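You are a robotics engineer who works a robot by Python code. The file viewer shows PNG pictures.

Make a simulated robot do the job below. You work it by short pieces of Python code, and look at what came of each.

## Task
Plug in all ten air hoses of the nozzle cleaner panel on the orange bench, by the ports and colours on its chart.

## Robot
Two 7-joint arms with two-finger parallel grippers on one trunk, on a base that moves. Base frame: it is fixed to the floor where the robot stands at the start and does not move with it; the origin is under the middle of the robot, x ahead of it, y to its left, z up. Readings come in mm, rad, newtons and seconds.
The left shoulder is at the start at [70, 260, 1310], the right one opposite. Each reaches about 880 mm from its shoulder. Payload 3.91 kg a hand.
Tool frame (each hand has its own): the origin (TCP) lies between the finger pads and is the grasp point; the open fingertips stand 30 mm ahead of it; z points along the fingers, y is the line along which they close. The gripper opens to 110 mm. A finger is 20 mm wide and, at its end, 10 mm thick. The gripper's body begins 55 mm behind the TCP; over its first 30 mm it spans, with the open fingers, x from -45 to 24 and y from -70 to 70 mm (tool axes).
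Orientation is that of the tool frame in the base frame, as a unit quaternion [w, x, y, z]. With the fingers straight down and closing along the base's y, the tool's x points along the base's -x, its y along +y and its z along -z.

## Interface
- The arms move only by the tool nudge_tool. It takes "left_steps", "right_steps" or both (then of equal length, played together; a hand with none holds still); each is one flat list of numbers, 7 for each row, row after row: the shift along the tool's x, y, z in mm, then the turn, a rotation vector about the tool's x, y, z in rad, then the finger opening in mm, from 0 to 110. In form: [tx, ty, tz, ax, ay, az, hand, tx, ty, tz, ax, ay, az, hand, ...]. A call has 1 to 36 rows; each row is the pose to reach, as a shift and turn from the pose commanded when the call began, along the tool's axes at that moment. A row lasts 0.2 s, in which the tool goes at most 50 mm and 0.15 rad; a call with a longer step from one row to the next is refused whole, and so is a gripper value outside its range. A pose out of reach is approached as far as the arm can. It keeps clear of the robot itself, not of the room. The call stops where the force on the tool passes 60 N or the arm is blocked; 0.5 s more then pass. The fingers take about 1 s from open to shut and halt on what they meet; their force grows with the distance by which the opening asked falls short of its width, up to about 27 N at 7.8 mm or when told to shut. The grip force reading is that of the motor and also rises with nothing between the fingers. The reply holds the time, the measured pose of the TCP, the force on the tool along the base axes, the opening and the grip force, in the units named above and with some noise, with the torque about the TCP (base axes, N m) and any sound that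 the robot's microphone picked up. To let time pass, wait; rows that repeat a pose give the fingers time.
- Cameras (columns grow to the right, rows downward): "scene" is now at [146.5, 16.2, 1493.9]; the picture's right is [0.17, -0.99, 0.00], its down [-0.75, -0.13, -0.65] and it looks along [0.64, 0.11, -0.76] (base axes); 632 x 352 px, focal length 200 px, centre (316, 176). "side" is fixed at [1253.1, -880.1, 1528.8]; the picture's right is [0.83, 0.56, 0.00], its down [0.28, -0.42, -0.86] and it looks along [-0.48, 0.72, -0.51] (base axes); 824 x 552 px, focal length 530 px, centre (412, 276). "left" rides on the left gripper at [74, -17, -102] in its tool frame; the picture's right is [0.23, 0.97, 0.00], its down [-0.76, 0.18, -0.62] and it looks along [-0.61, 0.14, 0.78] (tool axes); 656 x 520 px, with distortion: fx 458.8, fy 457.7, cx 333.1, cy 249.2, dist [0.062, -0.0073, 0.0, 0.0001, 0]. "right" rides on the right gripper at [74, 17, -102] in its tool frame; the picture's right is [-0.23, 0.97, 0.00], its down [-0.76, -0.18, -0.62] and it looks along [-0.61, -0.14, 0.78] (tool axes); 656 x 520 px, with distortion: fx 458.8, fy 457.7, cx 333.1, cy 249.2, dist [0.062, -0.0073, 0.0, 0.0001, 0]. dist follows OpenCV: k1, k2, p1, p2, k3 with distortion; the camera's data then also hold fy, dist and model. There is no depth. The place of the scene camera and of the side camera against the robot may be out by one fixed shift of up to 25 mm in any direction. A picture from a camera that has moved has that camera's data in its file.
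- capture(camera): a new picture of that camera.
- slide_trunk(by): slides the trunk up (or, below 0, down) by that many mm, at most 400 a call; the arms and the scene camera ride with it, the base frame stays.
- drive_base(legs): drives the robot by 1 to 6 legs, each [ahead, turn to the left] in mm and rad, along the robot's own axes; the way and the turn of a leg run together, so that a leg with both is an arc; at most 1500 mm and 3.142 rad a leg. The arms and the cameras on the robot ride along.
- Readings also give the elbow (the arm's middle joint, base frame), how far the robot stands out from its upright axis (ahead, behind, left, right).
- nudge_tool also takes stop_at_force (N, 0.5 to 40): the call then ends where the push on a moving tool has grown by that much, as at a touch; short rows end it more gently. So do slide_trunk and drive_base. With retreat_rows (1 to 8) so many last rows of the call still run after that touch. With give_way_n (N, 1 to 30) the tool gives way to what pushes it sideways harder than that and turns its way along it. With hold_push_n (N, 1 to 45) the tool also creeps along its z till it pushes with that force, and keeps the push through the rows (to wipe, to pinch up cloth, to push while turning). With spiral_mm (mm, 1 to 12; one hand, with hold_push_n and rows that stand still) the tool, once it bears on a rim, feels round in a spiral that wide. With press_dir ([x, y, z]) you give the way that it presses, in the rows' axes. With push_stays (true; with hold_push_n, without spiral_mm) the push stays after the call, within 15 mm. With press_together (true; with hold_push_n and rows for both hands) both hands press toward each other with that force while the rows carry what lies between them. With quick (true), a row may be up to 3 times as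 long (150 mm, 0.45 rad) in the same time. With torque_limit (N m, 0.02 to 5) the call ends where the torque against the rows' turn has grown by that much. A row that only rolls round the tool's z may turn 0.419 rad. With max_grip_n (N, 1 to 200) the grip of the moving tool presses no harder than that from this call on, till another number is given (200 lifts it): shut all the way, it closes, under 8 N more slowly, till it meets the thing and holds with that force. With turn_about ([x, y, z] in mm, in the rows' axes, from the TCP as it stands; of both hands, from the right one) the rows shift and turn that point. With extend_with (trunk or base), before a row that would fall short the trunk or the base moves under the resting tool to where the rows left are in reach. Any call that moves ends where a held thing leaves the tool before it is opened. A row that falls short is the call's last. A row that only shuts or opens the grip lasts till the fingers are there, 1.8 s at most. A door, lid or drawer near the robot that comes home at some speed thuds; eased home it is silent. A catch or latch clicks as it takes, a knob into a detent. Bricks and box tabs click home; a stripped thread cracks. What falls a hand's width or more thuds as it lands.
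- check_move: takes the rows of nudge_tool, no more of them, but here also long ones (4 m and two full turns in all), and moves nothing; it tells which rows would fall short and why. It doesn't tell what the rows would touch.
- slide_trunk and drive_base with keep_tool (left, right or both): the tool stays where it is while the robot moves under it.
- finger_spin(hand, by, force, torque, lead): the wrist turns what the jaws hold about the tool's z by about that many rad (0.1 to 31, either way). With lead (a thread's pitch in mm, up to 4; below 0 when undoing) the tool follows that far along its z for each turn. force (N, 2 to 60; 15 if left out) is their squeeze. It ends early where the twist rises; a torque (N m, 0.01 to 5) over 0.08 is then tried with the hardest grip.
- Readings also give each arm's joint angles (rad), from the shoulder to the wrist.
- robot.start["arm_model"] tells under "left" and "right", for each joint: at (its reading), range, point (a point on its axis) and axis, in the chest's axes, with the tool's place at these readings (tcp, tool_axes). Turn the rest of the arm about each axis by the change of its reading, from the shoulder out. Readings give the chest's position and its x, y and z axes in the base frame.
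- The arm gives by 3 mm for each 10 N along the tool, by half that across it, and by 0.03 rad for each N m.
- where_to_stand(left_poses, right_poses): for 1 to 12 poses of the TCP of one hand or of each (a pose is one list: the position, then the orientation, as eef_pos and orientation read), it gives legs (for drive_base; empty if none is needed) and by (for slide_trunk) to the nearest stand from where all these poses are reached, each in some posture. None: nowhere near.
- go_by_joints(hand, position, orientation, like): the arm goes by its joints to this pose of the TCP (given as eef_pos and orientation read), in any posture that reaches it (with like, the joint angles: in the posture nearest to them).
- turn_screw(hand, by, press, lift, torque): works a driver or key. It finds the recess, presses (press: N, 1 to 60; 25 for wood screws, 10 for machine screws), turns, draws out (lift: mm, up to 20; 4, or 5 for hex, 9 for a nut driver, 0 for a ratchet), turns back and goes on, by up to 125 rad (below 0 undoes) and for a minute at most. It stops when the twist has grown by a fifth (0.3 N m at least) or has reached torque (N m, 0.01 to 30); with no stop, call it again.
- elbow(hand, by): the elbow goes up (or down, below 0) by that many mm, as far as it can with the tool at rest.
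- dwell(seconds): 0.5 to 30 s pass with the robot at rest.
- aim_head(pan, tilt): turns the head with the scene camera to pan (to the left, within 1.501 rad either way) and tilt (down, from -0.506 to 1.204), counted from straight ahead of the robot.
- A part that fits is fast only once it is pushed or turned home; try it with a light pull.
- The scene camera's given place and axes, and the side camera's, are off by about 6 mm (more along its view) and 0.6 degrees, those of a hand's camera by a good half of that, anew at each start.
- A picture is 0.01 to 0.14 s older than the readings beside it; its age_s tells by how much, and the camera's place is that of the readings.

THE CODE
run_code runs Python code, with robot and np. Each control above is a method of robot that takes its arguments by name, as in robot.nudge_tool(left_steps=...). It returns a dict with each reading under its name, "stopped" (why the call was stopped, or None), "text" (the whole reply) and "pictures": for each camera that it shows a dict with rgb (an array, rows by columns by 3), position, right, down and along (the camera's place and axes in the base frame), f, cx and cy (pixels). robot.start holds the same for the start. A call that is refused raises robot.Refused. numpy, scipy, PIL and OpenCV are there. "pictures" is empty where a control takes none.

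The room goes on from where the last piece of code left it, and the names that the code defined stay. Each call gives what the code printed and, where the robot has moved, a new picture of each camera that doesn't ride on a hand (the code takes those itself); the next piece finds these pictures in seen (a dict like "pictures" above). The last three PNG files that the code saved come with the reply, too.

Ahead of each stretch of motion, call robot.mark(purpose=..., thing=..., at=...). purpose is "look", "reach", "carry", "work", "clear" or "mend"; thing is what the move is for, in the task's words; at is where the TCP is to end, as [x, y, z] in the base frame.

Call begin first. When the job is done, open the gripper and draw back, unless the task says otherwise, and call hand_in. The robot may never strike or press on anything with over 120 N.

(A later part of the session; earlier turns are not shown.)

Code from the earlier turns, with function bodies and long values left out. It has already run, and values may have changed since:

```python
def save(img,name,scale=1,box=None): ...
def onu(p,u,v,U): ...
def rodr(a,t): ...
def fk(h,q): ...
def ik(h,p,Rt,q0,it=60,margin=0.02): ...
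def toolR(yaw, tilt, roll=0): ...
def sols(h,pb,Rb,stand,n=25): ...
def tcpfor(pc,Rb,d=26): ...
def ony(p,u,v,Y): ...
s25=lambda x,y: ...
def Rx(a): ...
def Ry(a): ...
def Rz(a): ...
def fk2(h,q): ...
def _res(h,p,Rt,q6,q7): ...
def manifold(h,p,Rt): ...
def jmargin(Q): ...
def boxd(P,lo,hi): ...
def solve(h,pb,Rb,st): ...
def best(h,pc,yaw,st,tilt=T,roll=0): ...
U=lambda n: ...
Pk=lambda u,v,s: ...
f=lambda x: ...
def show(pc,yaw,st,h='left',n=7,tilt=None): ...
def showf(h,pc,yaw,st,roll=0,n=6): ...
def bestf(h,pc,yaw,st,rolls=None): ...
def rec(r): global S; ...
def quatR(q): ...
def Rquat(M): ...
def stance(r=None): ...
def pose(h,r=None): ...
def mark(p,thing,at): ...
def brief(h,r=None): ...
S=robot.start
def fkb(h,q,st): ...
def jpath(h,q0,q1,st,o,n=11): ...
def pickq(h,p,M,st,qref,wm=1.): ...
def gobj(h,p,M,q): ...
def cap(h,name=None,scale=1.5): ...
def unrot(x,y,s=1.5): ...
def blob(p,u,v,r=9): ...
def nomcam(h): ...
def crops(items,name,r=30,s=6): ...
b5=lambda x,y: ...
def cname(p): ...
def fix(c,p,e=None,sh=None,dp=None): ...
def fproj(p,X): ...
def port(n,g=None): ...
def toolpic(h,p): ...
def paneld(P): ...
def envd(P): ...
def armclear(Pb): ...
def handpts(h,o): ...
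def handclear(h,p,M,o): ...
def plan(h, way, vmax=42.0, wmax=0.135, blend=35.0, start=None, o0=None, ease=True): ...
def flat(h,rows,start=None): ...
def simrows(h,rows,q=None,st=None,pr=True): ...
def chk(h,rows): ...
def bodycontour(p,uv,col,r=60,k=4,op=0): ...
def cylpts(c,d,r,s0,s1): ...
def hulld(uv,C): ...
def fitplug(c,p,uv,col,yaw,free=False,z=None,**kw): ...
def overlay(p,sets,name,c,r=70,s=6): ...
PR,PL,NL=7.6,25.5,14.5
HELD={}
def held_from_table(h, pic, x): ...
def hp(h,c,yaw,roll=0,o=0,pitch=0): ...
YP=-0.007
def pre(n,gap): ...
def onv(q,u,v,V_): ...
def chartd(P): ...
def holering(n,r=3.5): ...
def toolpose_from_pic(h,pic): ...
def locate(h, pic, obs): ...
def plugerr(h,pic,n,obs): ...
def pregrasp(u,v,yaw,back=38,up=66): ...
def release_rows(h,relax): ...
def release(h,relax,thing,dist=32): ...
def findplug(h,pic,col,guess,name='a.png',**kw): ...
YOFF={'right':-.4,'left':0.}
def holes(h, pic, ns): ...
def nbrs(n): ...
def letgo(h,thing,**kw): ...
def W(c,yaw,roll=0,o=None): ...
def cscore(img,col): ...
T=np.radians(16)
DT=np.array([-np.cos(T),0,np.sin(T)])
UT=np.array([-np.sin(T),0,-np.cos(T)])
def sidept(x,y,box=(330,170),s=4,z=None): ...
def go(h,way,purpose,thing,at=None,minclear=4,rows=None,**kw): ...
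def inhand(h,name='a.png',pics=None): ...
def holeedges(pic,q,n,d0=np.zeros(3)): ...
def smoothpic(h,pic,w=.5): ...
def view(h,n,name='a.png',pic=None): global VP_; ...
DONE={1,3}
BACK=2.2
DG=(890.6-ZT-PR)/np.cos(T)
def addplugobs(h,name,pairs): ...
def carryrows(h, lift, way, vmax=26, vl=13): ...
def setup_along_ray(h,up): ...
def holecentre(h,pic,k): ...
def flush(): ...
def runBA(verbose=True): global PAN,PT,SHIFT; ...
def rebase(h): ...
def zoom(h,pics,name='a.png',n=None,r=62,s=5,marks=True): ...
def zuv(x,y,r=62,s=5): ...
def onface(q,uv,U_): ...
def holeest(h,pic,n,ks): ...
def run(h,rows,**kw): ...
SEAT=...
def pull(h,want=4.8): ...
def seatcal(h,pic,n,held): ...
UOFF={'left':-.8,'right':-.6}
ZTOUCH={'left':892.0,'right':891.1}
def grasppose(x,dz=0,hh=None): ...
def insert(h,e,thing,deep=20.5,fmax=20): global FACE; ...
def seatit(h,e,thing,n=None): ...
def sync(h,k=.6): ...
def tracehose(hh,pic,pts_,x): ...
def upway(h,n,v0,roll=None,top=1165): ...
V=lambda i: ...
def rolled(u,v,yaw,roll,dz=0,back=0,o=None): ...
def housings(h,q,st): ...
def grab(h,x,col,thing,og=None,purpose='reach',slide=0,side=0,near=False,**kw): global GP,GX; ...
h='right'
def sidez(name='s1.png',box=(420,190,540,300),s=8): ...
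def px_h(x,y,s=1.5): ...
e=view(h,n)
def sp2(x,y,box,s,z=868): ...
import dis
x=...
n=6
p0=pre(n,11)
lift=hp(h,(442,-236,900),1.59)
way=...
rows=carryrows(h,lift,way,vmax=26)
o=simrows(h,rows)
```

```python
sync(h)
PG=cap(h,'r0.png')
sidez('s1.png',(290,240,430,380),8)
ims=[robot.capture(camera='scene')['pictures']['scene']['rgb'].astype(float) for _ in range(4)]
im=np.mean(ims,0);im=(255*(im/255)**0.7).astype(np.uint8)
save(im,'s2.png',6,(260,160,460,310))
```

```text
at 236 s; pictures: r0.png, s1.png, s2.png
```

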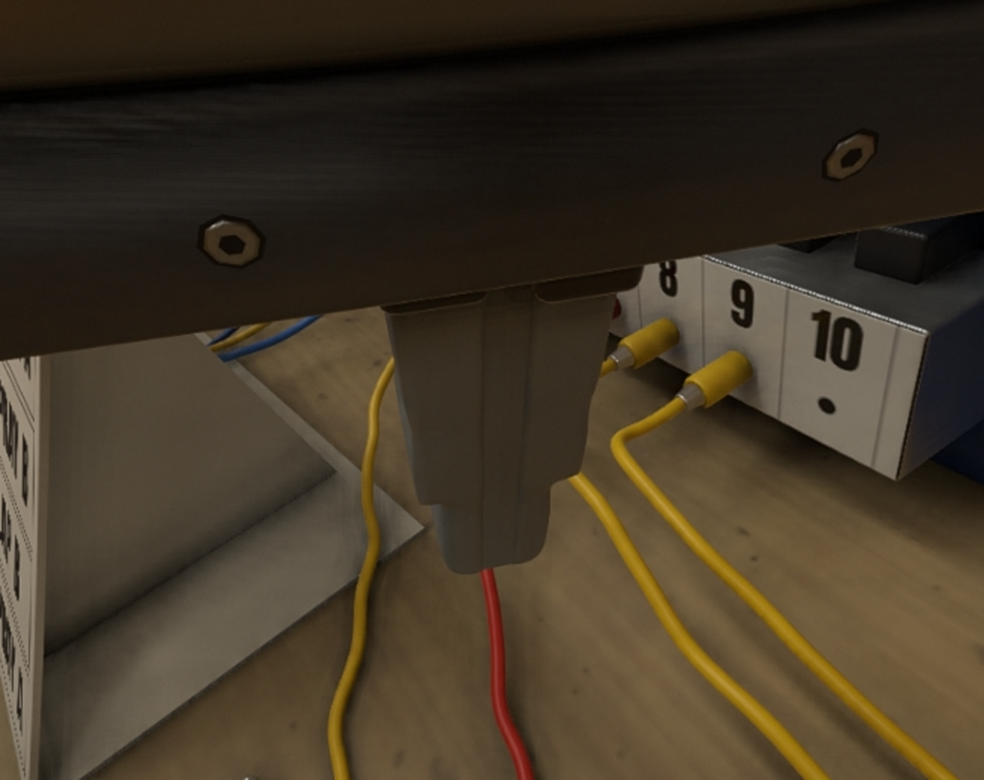

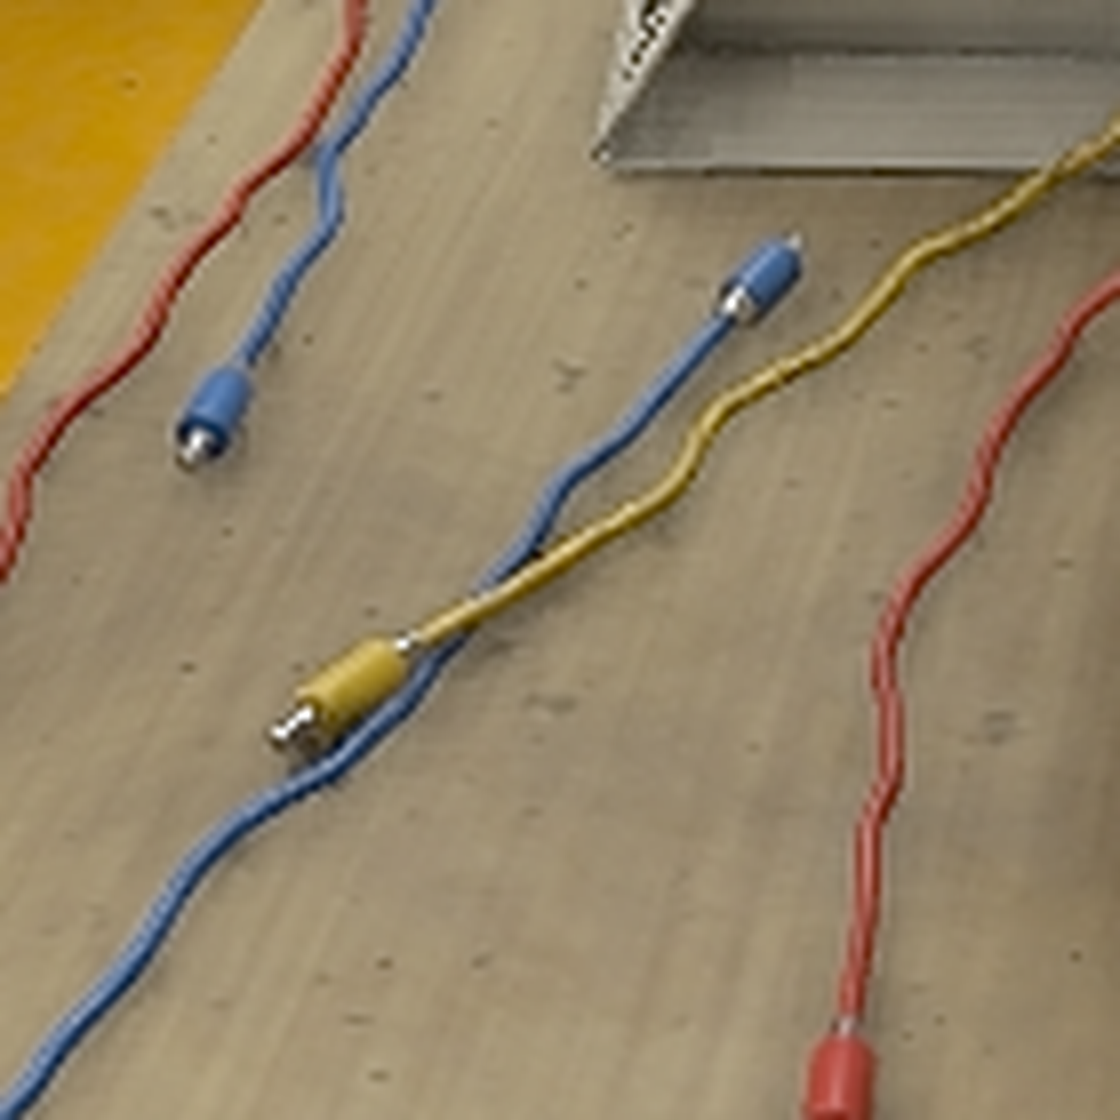

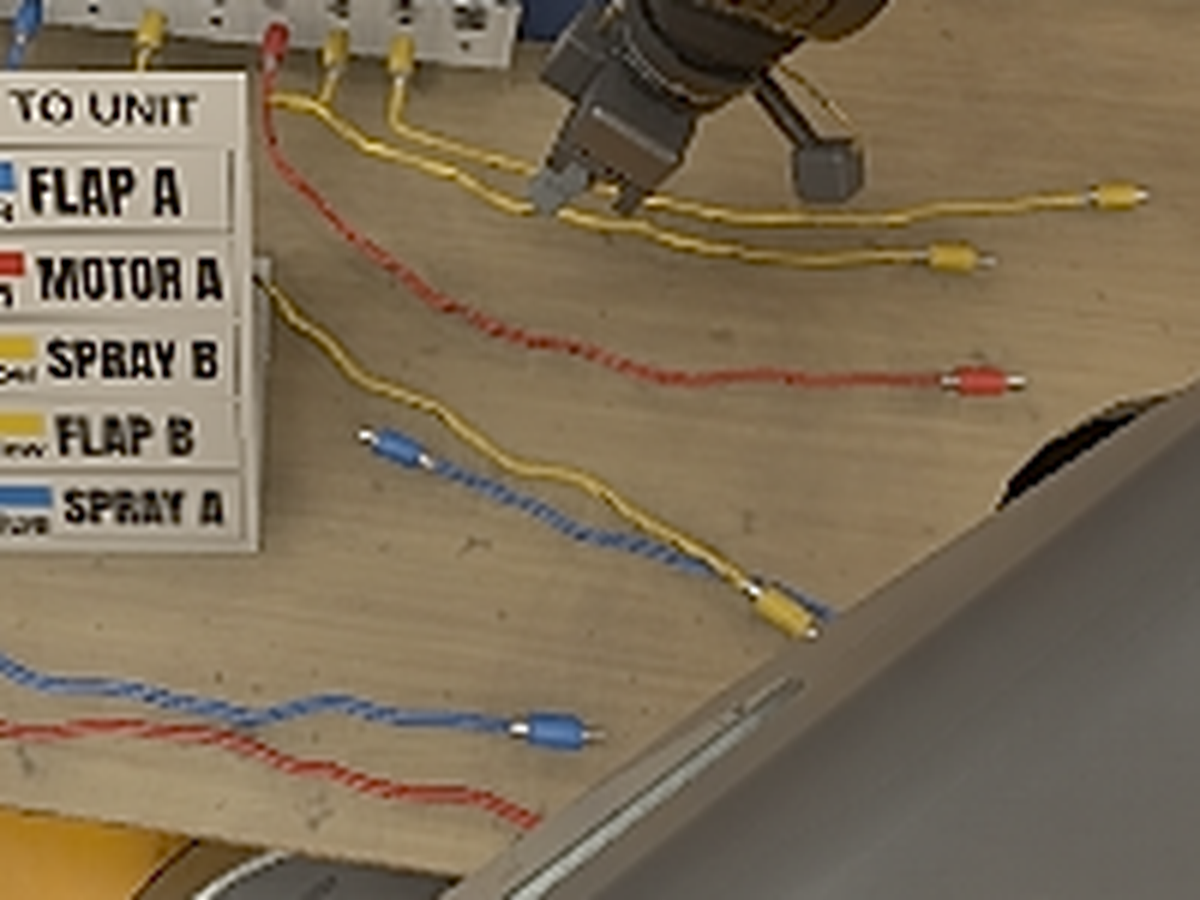

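```python
print('BACK',BACK,'ZTOUCH',ZTOUCH,'DG',DG,'YOFF',YOFF,'UOFF',UOFF,'T',T,'PR',PR,'PL',PL,'DT',DT,'UT',UT)
print(SEAT)
print(GX)
import io,contextlib
def dis_(fn):
    s=io.StringIO()
    with contextlib.redirect_stdout(s): dis.dis(fn)
    out=[]
    for l in s.getvalue().splitlines():
        t=l.split()
        if not t: continue
        if '(' in l: out.append(l[l.index('('):].strip('()').replace(' + NULL','').replace('NULL + ','').replace('NULL|self + ','').replace(' + NULL|self',''))
        if any(k in l for k in ['STORE_FAST','STORE_SUBSCR','POP_TOP','RETURN']): out.append(';\n')
        if 'CALL' in l: out.append('CALL')
    return ' '.join(out)
print(dis_(grab)); print('-----'); print(dis_(grasppose))
```

```text
BACK 2.2 ZTOUCH {'left': 892.0, 'right': 891.6} DG 23.92688702481687 YOFF {'right': -0.4, 'left': 0.0} UOFF {'left': -1.3, 'right': -0.6} T 0.2792526803190927 PR 7.6 PL 25.5 DT [-0.96  0.    0.28] UT [-0.28  0.   -0.96]
[('left', 'CLAMP B', {'position': array([ 572.1,  442.3, 1149.4]), 'right': array([-0.6 ,  0.77, -0.21]), 'down': array([0.38, 0.51, 0.77]), 'along': array([ 0.7 ,  0.38, -0.6 ]), 'f': 458.8, 'cx': 333.1, 'cy': 249.2, 'fy': 457.7, 'dist': array([ 0.06, -0.01,  0.  ,  0.  ,  0.  ]), 'model': 'radial', 'age_s': 0.043, 'rgb': array([[[ 35,  37,  35],
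        [ 36,  37,  36],
        [ 37,  39,  37],
        ...,
        [108,  93,  66],
        [107,  91,  65],
        [108,  91,  65]],

       [[ 34,  36,  34],
        [ 35,  36,  34],
        [ 36,  37,  36],
        ...,
        [108,  93,  66],
        [107,  93,  66],
        [107,  93,  65]],

       [[ 34,  37,  34],
        [ 34,  35,  33],
        [ 35,  36,  34],
        ...,
        [109,  94,  67],
        [109,  95,  67],
        [108,  94,  66]],

       ...,

       [[ 35,  32,  27],
        [ 35,  33,  27],
        [ 35,  33,  27],
        ...,
        [  4,   4,   2],
        [  3,   3,   1],
        [  4,   4,   2]],

       [[ 35,  32,  27],
        [ 35,  32,  26],
        [ 35,  32,  26],
        ...,
        [  4,   4,   2],
        [  4,   4,   2],
        [  3,   3,   1]],

       [[ 35,  32,  26],
        [ 36,  33,  26],
        [ 36,  32,  25],
        ...,
        [  4,   3,   2],
        [  5,   4,   3],
        [  3,   4,   3]]], shape=(520, 656, 3), dtype=uint8), '_R': array([[-0.6 ,  0.77, -0.21],
       [ 0.38,  0.51,  0.77],
       [ 0.7 ,  0.38, -0.6 ]])}, (array([ 804.19,  160.41, 1071.4 ]), array([[-0.96,  0.  ,  0.27],
       [-0.04,  0.99, -0.15],
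       [-0.27, -0.15, -0.95]])), array([-1.79, -0.05, 25.17]))]
[ 440.88 -229.04    1.59]
og to L1 ;
 OG og ;
 grasppose x, h 'hh', CALL pg, Mg ;
 np array|self np cos|self x 2 CALL np sin|self x 2 CALL 0 CALL d, side ;
 np array|self d 1 d 0 0 CALL * sd ;
 near to L2 plan h, pg 0, 0, 1.5 + Mg, og False 'ease', CALL pg, Mg og + rows ;
 to L8 slide to L7 plan h, pg 0, 0, 30 + slide 4 - d * + sd + Mg, og pg 0, 0, 7 + slide, d * + sd + Mg, og 18 'blend', CALL pg 0, 0, 2 + slide, d * + sd + Mg, og + 0.85, 0.55, 0.25, 0.05, 0 k to L5 k, pg ;
 0, 0, 1.6 + slide, k * d * + sd, k * + Mg, og to L4 ;
 k ;
 + pg, Mg og + rows ;
 to L8 plan h, pg 0, 0, 30 + 5 d * - Mg, og pg 0, 0, 7 + Mg, og 18 'blend', CALL pg 0, 0, 2.5 + Mg, og pg, Mg og + rows ;
 simrows h, rows CALL o ;
 all <code object <genexpr> at 0x7ff28ecc0030, file "code73", line 9> o CALL CALL to L9 mark purpose, thing pg CALL ;
 run h, rows CALL r ;
 r 'stopped' to L10 r h '_wrist_force' + 2 Fz ;
 pose h CALL 0 2 z1 ;
 cap h CALL GP pic ;
 Fz 9 bool(< to L11 z1 ZTOUCH h 2 + bool(< to L12 'BLOCKED' CALL Fz 1.2 bool(< to L13 -0.9 to L14 0 dz ;
 run h, pg 0 0 dz + Mg 0 CALL r ;
 pose h CALL 0 2 z2 ;
 dz to L15 z1 z2 + 2 / to L16 z2 2 * z1 + 0.5 - 3 / zt ;
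 r h '_wrist_force' + 2 1.2 bool(> to L17 zt ZTOUCH h + 2 / zt ;
 fix h pic CALL q ;
 fproj q fb x 0 x 1 ZT PR + CALL CALL 0 uv ;
 fitplug h pic uv col, x 2 kw CALL x2 ;
 e ;
 C ;
 uvs ;
 x2 GX fproj q fb x2 0 x2 1 ZT PR + CALL CALL 0 uv ;
 fix h toolpic h pic CALL CALL t ;
 ray t uv INTRINSIC_LIST_TO_TUPLE CALL CALL o ;
 rr ;
 zt 867.7 - UOFF h + up ;
 o rr up o UT @ - rr UT @ / * + ct ;
 print 'Fz' Fz 'z' z1 z2 'plug' x2 'rms %.2f' e % 'in tool' ct 's %.2f up %.2f' ct DT @ ct UT @ % CALL ;
 e 1.2 bool(> to L18 print 'BAD FIT' CALL ;
 Mg T np array|self x 0 x 1 ZT PR + CALL pg - @ ct ;
 ct UT up ct UT @ - * += ct ;
 YOFF h ct 1 ;
 ct HELD h ;
 pic ;
 ;
 k ;
 ;
 ;
 .0 to L3 k, k ;
 1 ;
 to L2 ;
 None ;
 INTRINSIC_STOPITERATION_ERROR CALL
-----
hh to L1 ;
 h hh ;
 toolR x 2 T CALL M ;
 np array|self np cos|self x 2 CALL np sin|self x 2 CALL 0 CALL d ;
 ZTOUCH hh 0.7 - z ;
 np array|self x 0 x 1 ZT PR + dz + CALL BACK d * - z ZT - PR - np cos|self T CALL / M None None 2 * - M ;
at 236 s; pictures: none, as the robot has not moved
```

```python
BACK=0.4
a_=sidept(765,275,(290,240),8);b_=sidept(700,345,(290,240),8);print(a_,b_,np.arctan2(*(a_-b_)[[1,0]]))
x0=np.array([a_[0],a_[1]-7,1.2])
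way=[W((590,-300,975),1.2,0.06),pregrasp(*x0,back=30,up=52)]
rows=plan(h,way)
r=go(h,way,'mend','blue hose 6: pick up the fallen plug',rows=rows)
sync(h)
PG=cap(h,'r0.png')
x=findplug(h,PG,'blue',x0);print(x)
```

```text
[ 548.   -247.09  867.6 ] [ 536.61 -289.95  867.6 ] 1.311074331869174
sim rows 5 ok True minmargin 0.17 clear arm/chart/panel/table [149.  95. 138.  51.] qend [ 0.77  0.9  -1.62  2.29 -0.99 -0.98  2.06] elb [ 677. -545. 1233.]
right t 237.9 stop None p [ 532.6 -290.   944.5] err [-1.9 -1.4  1.6] F [-0.1 -0.6  0.1] open 29.3 q [ 0.76  0.9  -1.6   2.3  -1.   -0.99  2.06] elb [ 677. -545. 1233.]
plug [ 547.32 -250.5     1.28] rms 0.32
[ 547.32 -250.5     1.28]
at 238 s; pictures: scene, side, r0.png, a.png
```

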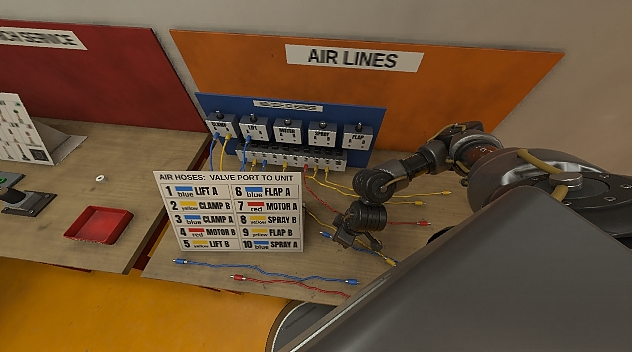

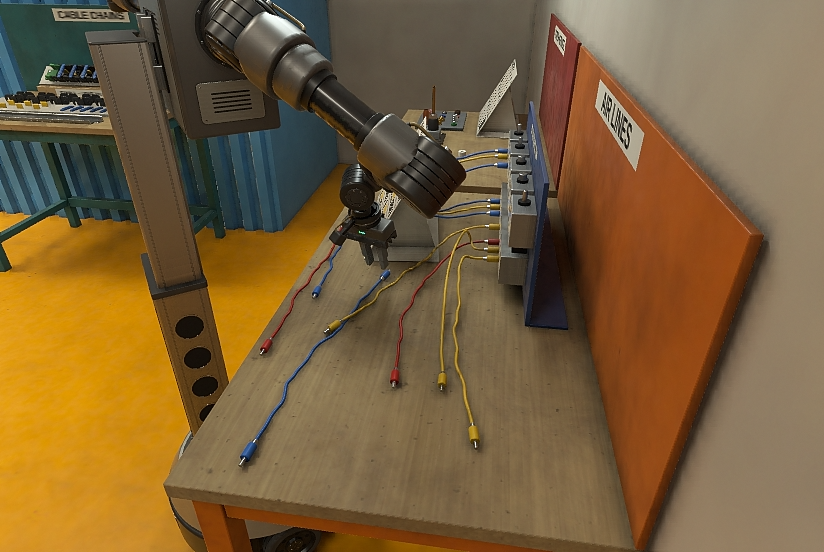

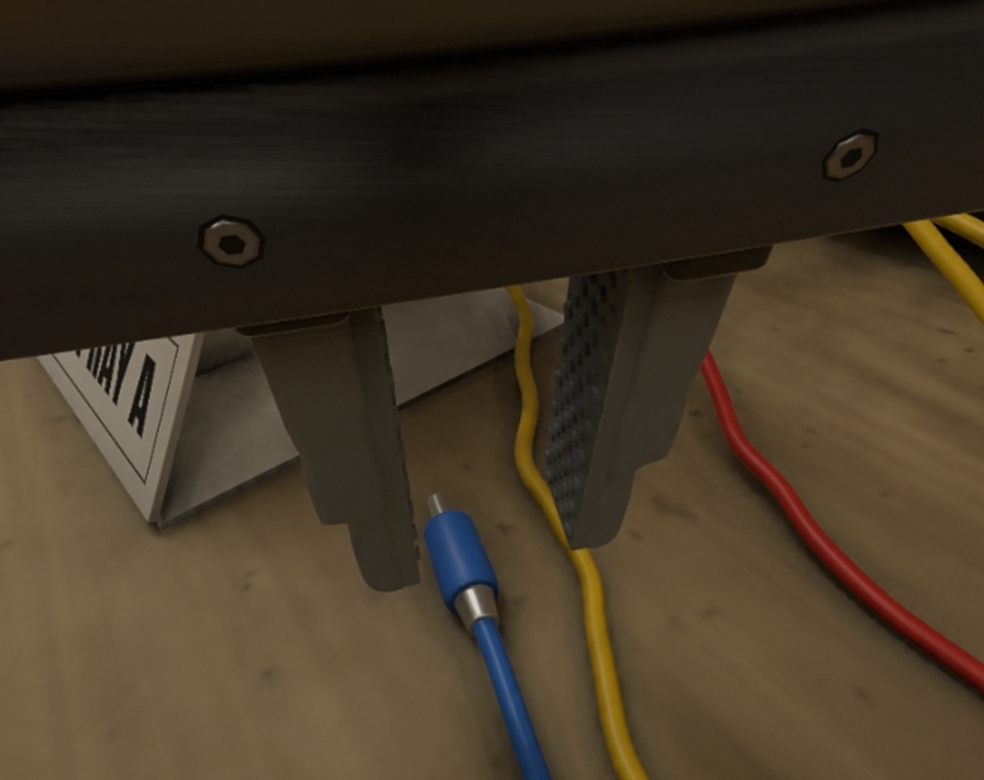

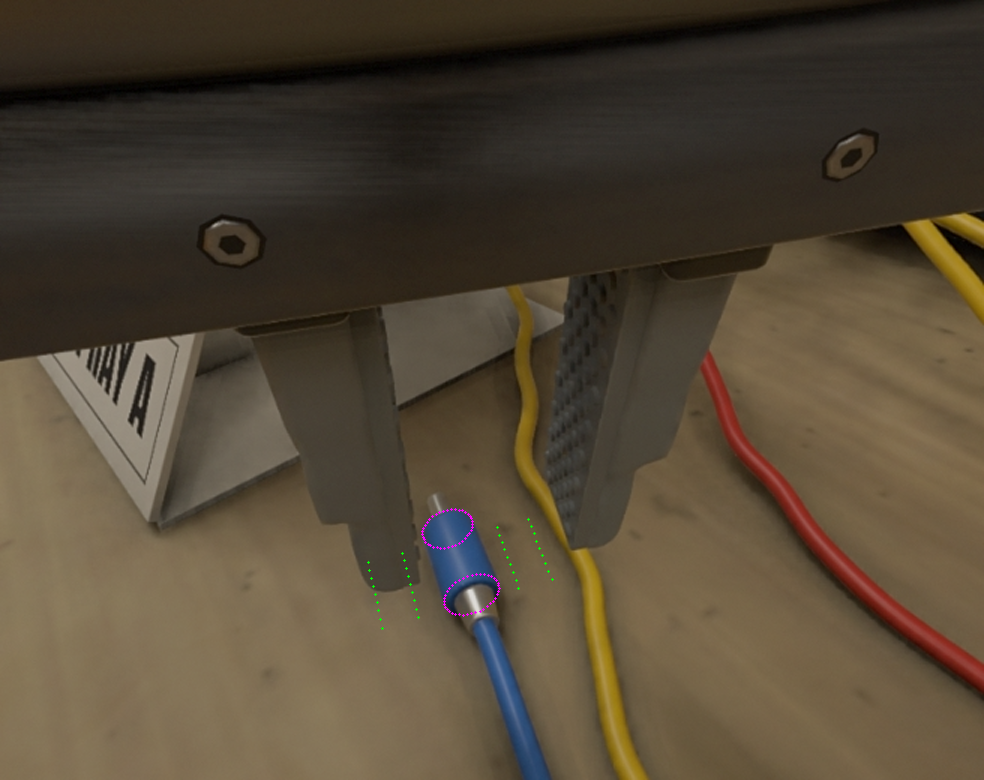

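```python
ZTOUCH['right']=891.2
r=grab(h,x,'blue','blue hose 6: pick up the fallen plug',og=26,purpose='mend')
print(HELD, S['right_grip_force'],S['right_opening'])
inhand(h)
```

```text
sim rows 5 ok True minmargin 0.27 clear arm/chart/panel/table [114.  60. 217.  -1.] qend [ 0.67  0.84 -1.56  2.07 -0.77 -0.91  1.69] elb [ 661. -537. 1203.]
right t 239.1 stop None p [ 545.6 -255.8  891.2] err [0.3 1.4 0.7] F [ 1.  -1.6  5.6] open 26.3 q [ 0.69  0.83 -1.58  2.07 -0.76 -0.9   1.71] elb [ 663. -531. 1206.]
right t 239.9 stop None p [ 544.5 -256.5  890.9] err [-0.8  0.7  0.4] F [-0.8 -1.4  6.9] open 13.7 q [ 0.69  0.84 -1.58  2.07 -0.76 -0.9   1.71] elb [ 663. -534. 1206.]
Fz 5.6 z 891.2 890.9 plug [ 547.63 -248.19    1.28] rms 0.46 in tool [ 0.48  1.2  24.86] s 6.39 up -24.02
{'right': array([ 0.48, -0.4 , 24.86]), 'left': array([-1.62,  0.  , 26.99])} 27.3 13.7
at 240 s; pictures: scene, side, a.png
```

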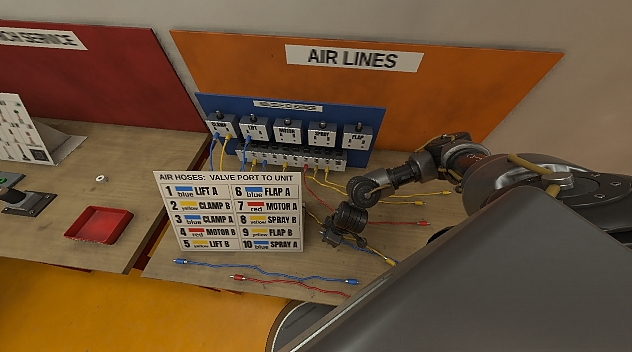

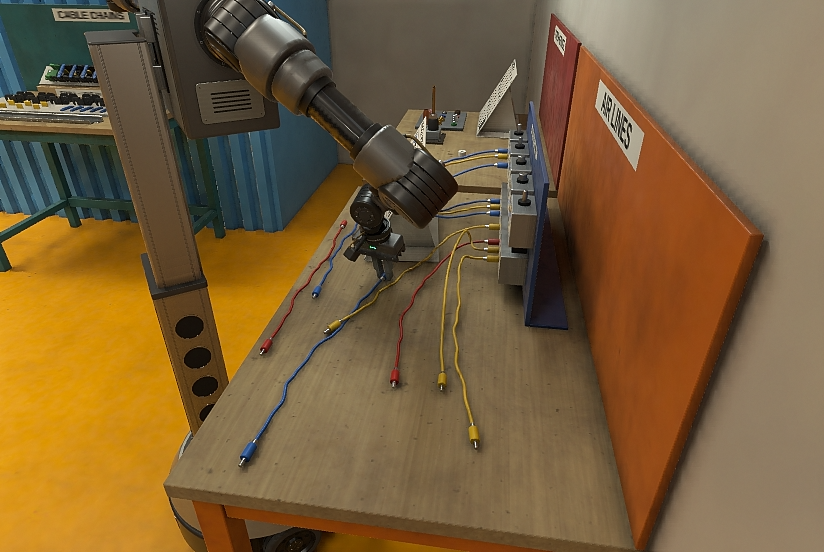

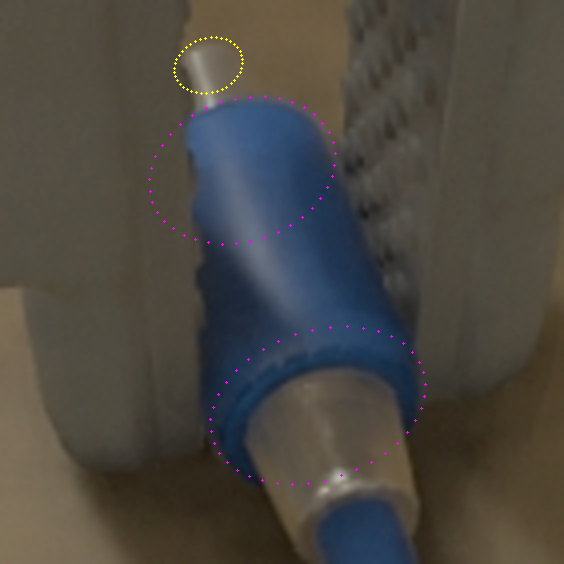

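```python
print(hp(h,(700,-250,1000),0,0,0,0.2)[1][:,2],hp(h,(700,-250,1000),0,0,0,0)[1][:,2])
sg=1 if hp(h,(700,-250,1000),0,0,0,0.2)[1][0,2]>0.4 else -1
lift=hp(h,(550,-246,900),1.28)
way=[hp(h,(610,-258,965),1.2,0.05,0,sg*0.1),hp(h,(690,-262,1030),1.1,0.15,0,sg*0.22),hp(h,(735,-235,1060),1.0,0.22,0,sg*0.22)]
rows=carryrows(h,lift,way,vmax=22)
r=go(h,way,'carry','blue hose 6 to valve port 6',rows=rows)
sync(h)
inhand(h)
sidez('s1.png',(180,130,540,480),3.2)
```

```text
[ 0.46  0.   -0.89] [ 0.28  0.   -0.96]
sim rows 16 ok True minmargin 0.27 clear arm/chart/panel/table [115.  58.  48.   9.] qend [ 1.04  1.19 -1.32  2.07 -0.88 -0.3   1.96] elb [ 691. -614. 1343.]
right t 243.6 stop None p [ 733.9 -247.6 1079.3] err [ 1.4 -0.5 -2.3] F [-1.   0.8 -0.4] open 14.0 q [ 1.04  1.19 -1.32  2.07 -0.88 -0.3   1.96] elb [ 693. -617. 1340.]
at 244 s; pictures: scene, side, a.png, s1.png
```

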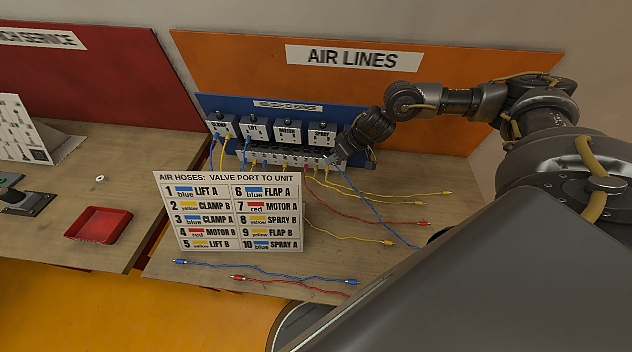

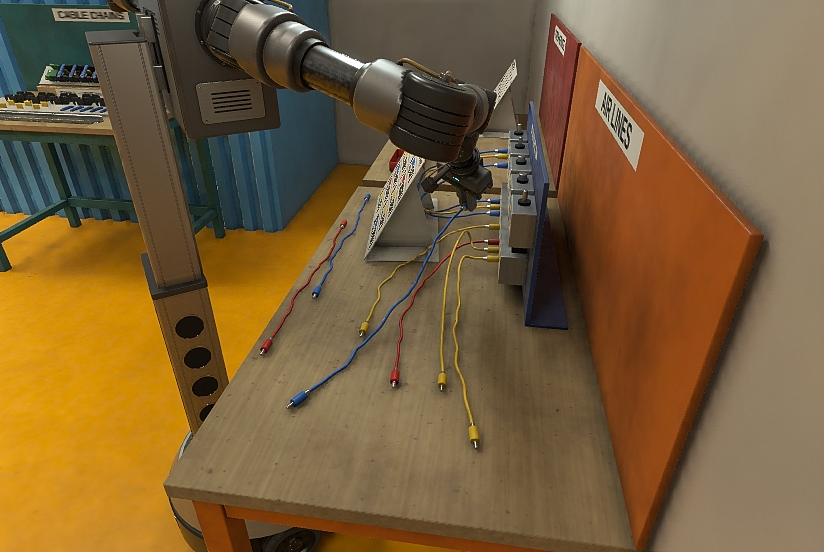

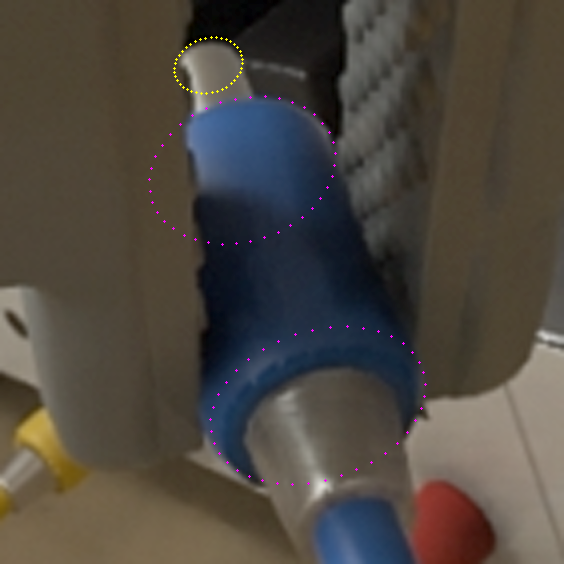

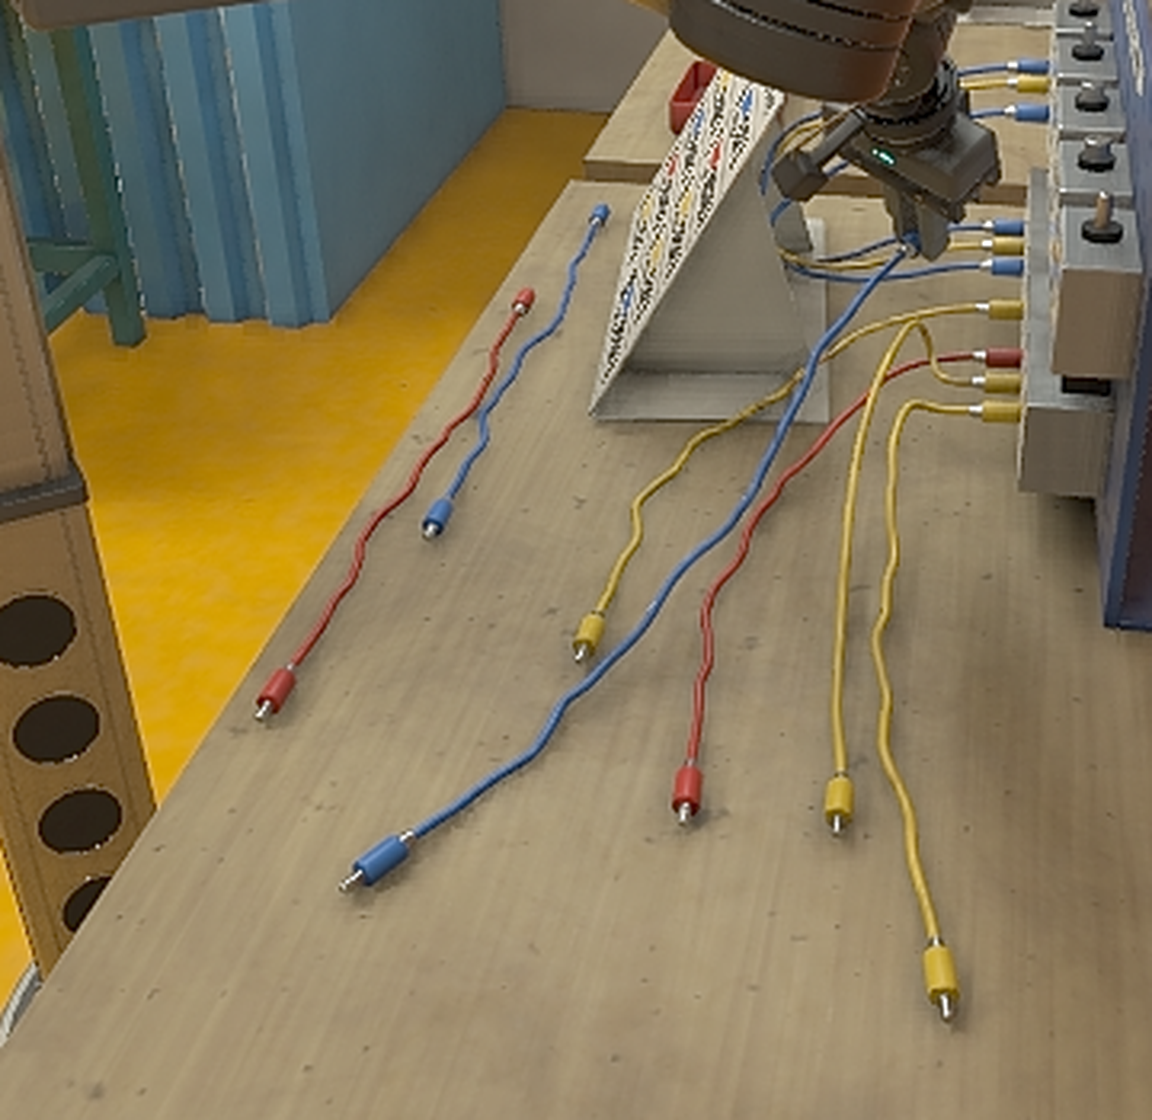

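```python
p0=pre(6,11)
way=[hp(h,(752,-170,1020),0.88,0.27,0,0.12),hp(h,(760,p0[1]-14,990),0.64,0.27,0,0.04),hp(h,(771,p0[1]+3,950),0.22,0.27),hp(h,p0+[-1,0,1],YP,0.27)]
rows=plan(h,way,vmax=24)
r=go(h,way,'carry','blue hose 6 to valve port 6',rows=rows)
sync(h)
e=view(h,n);print(e)
sidez('s1.png',(180,130,540,480),3.2)
```

```text
sim rows 12 ok True minmargin 0.21 clear arm/chart/panel/table [42. 29. 23. 52.] qend [ 0.98  0.57 -1.33  1.41 -0.98 -0.67  2.8 ] elb [ 697. -404. 1239.]
right t 246.4 stop None p [771.4 -98.6 945.3] err [ 0.5 -0.2  0.1] F [-0.1 -0.4 -0.1] open 13.6 q [ 0.98  0.57 -1.34  1.41 -0.99 -0.66  2.81] elb [ 698. -405. 1241.]
reading-cmd [0.71 0.33 1.18]
edges {4: 40, 6: 25}
shift [ 0.56 -1.48 -0.31  0.13] tip->hole [11.89 -1.48 -1.89] axis [1.0, -0.009, -0.003]
[11.89 -1.48 -1.89]
at 246 s; pictures: scene, side, a.png, s1.png
```

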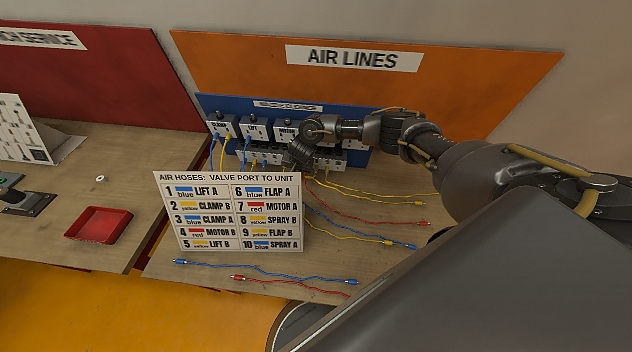

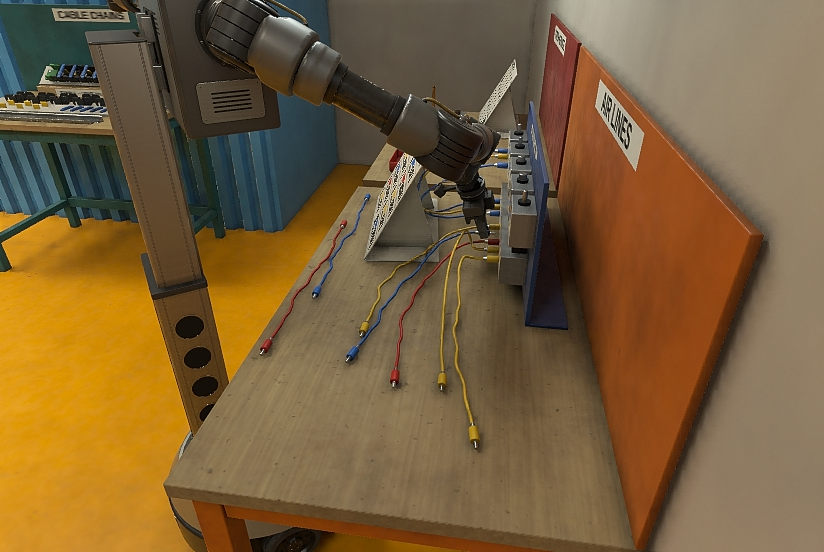

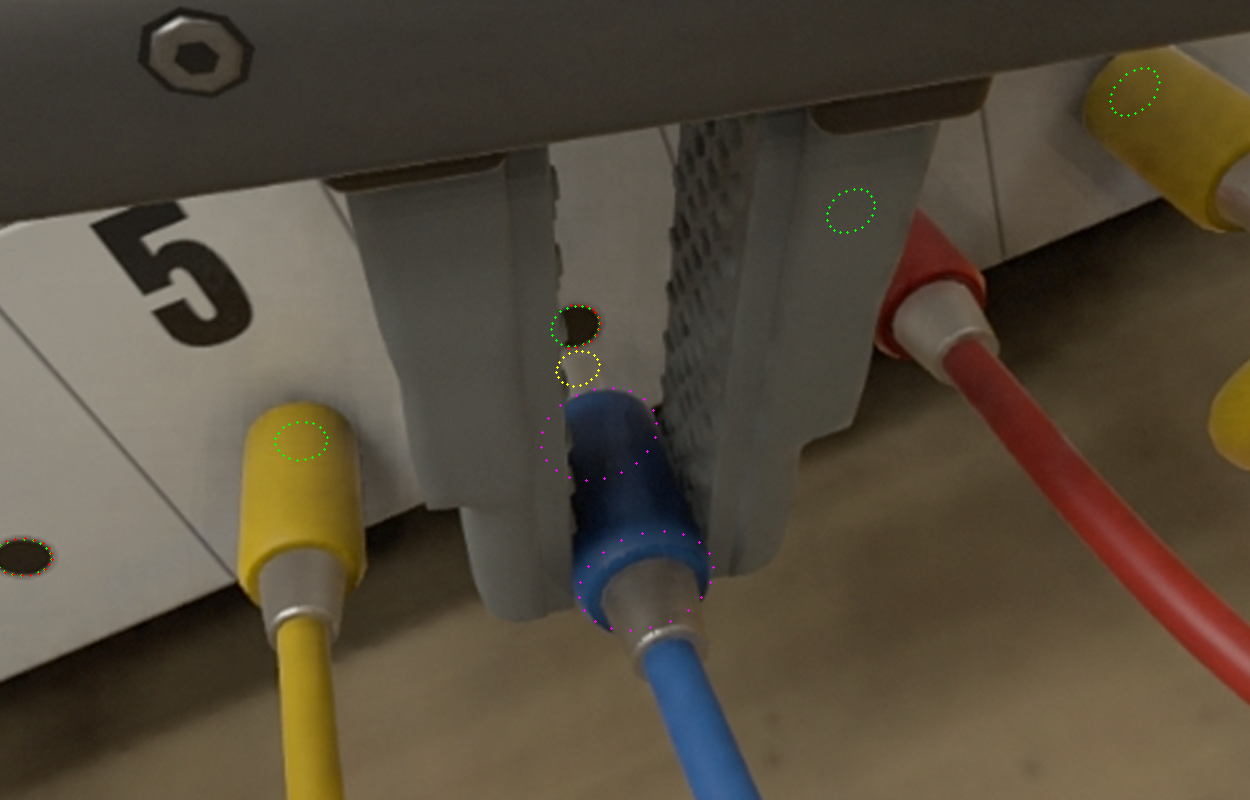

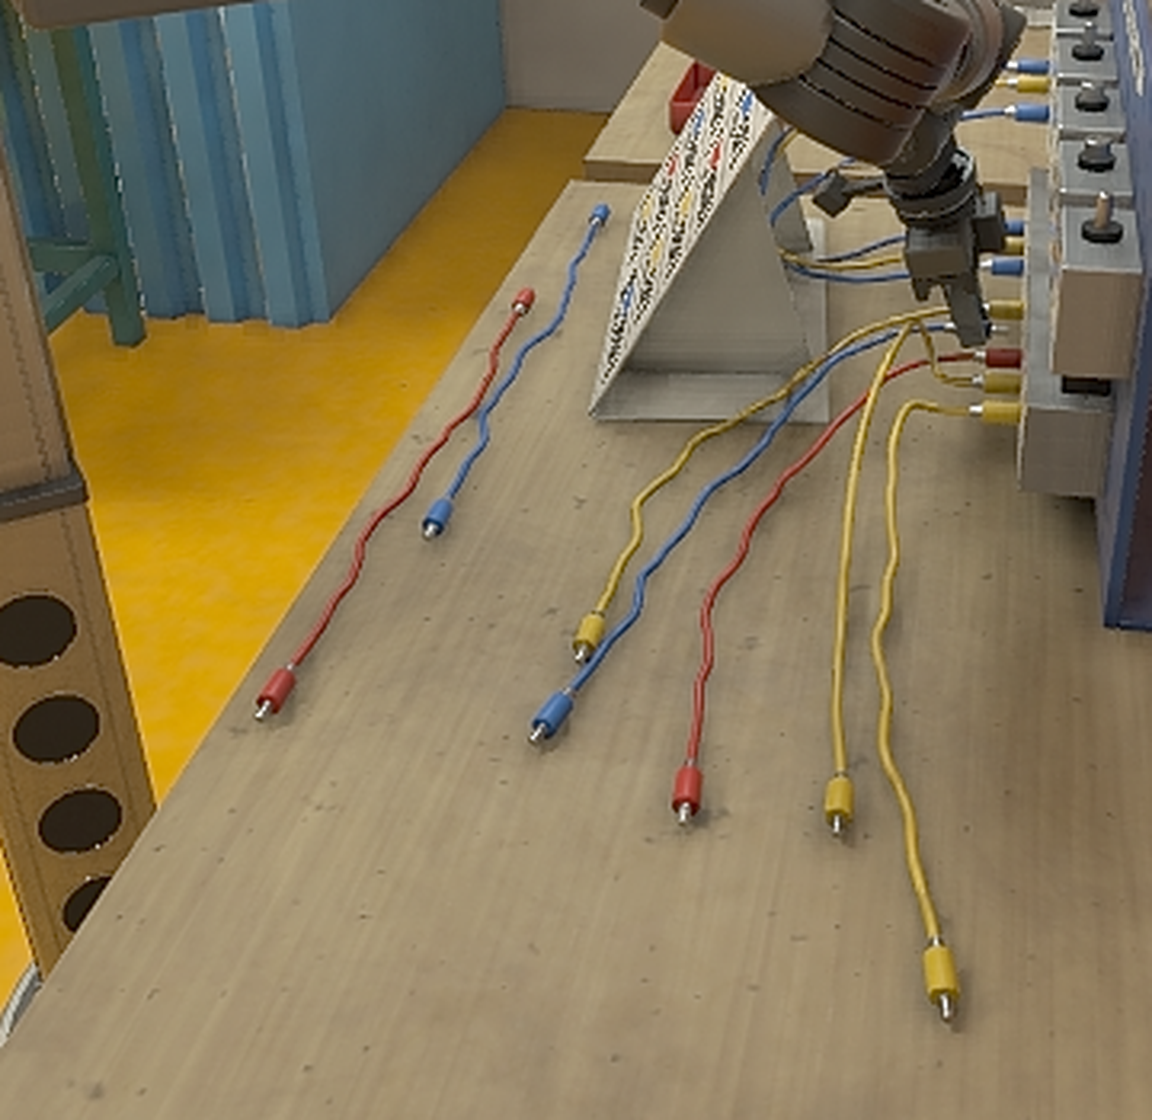

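```python
ok=seatit(h,e+[0,0,.3],'blue hose 6 at valve port 6',6);print(ok,DONE)
PG=cap('right','r0.png')
sidez('s1.png',(260,190,460,400),5.5)
```

```text
right t 248.4 stop None p [788.2 -99.9 944.9] err [-2.   0.2  1.2] F [-3.4 -1.3  2.3] open 13.7 q [ 0.99  0.57 -1.33  1.35 -0.96 -0.62  2.75] elb [ 700. -402. 1243.]
depth [4.99 0.14 1.21]
right t 249.7 stop None p [ 795.7 -100.5  945.2] err [-8.  -0.3  1.5] F [-13.3  -0.8   1.8] open 13.7 q [ 1.    0.57 -1.33  1.31 -0.96 -0.59  2.71] elb [ 699. -403. 1246.]
{'heard': 'snap'}
depth [12.47 -0.41  1.51] heard snap
right t 250.5 stop None p [ 795.2 -100.3  944.7] err [ 2.2 -0.1  1. ] F [4.7 0.  1. ] open 13.7 q [ 0.99  0.57 -1.33  1.33 -0.95 -0.62  2.73] elb [ 698. -403. 1243.]
pull 4.7 N, moved -0.5 mm
HOLDS
6 [4] shift [ 0.65 -0.22  0.82] hole-held: s 14.71 up -1.46 y 0.38
6 [4] shift [ 0. -0.  0.] hole-held: s 14.05 up -2.31 y 0.36
True {1, 2, 3, 'CLAMP B', 5, 7, 8, 9, 6, 'LIFT A', 'CLAMP A'}
at 250 s; pictures: scene, side, r0.png, s1.png
```

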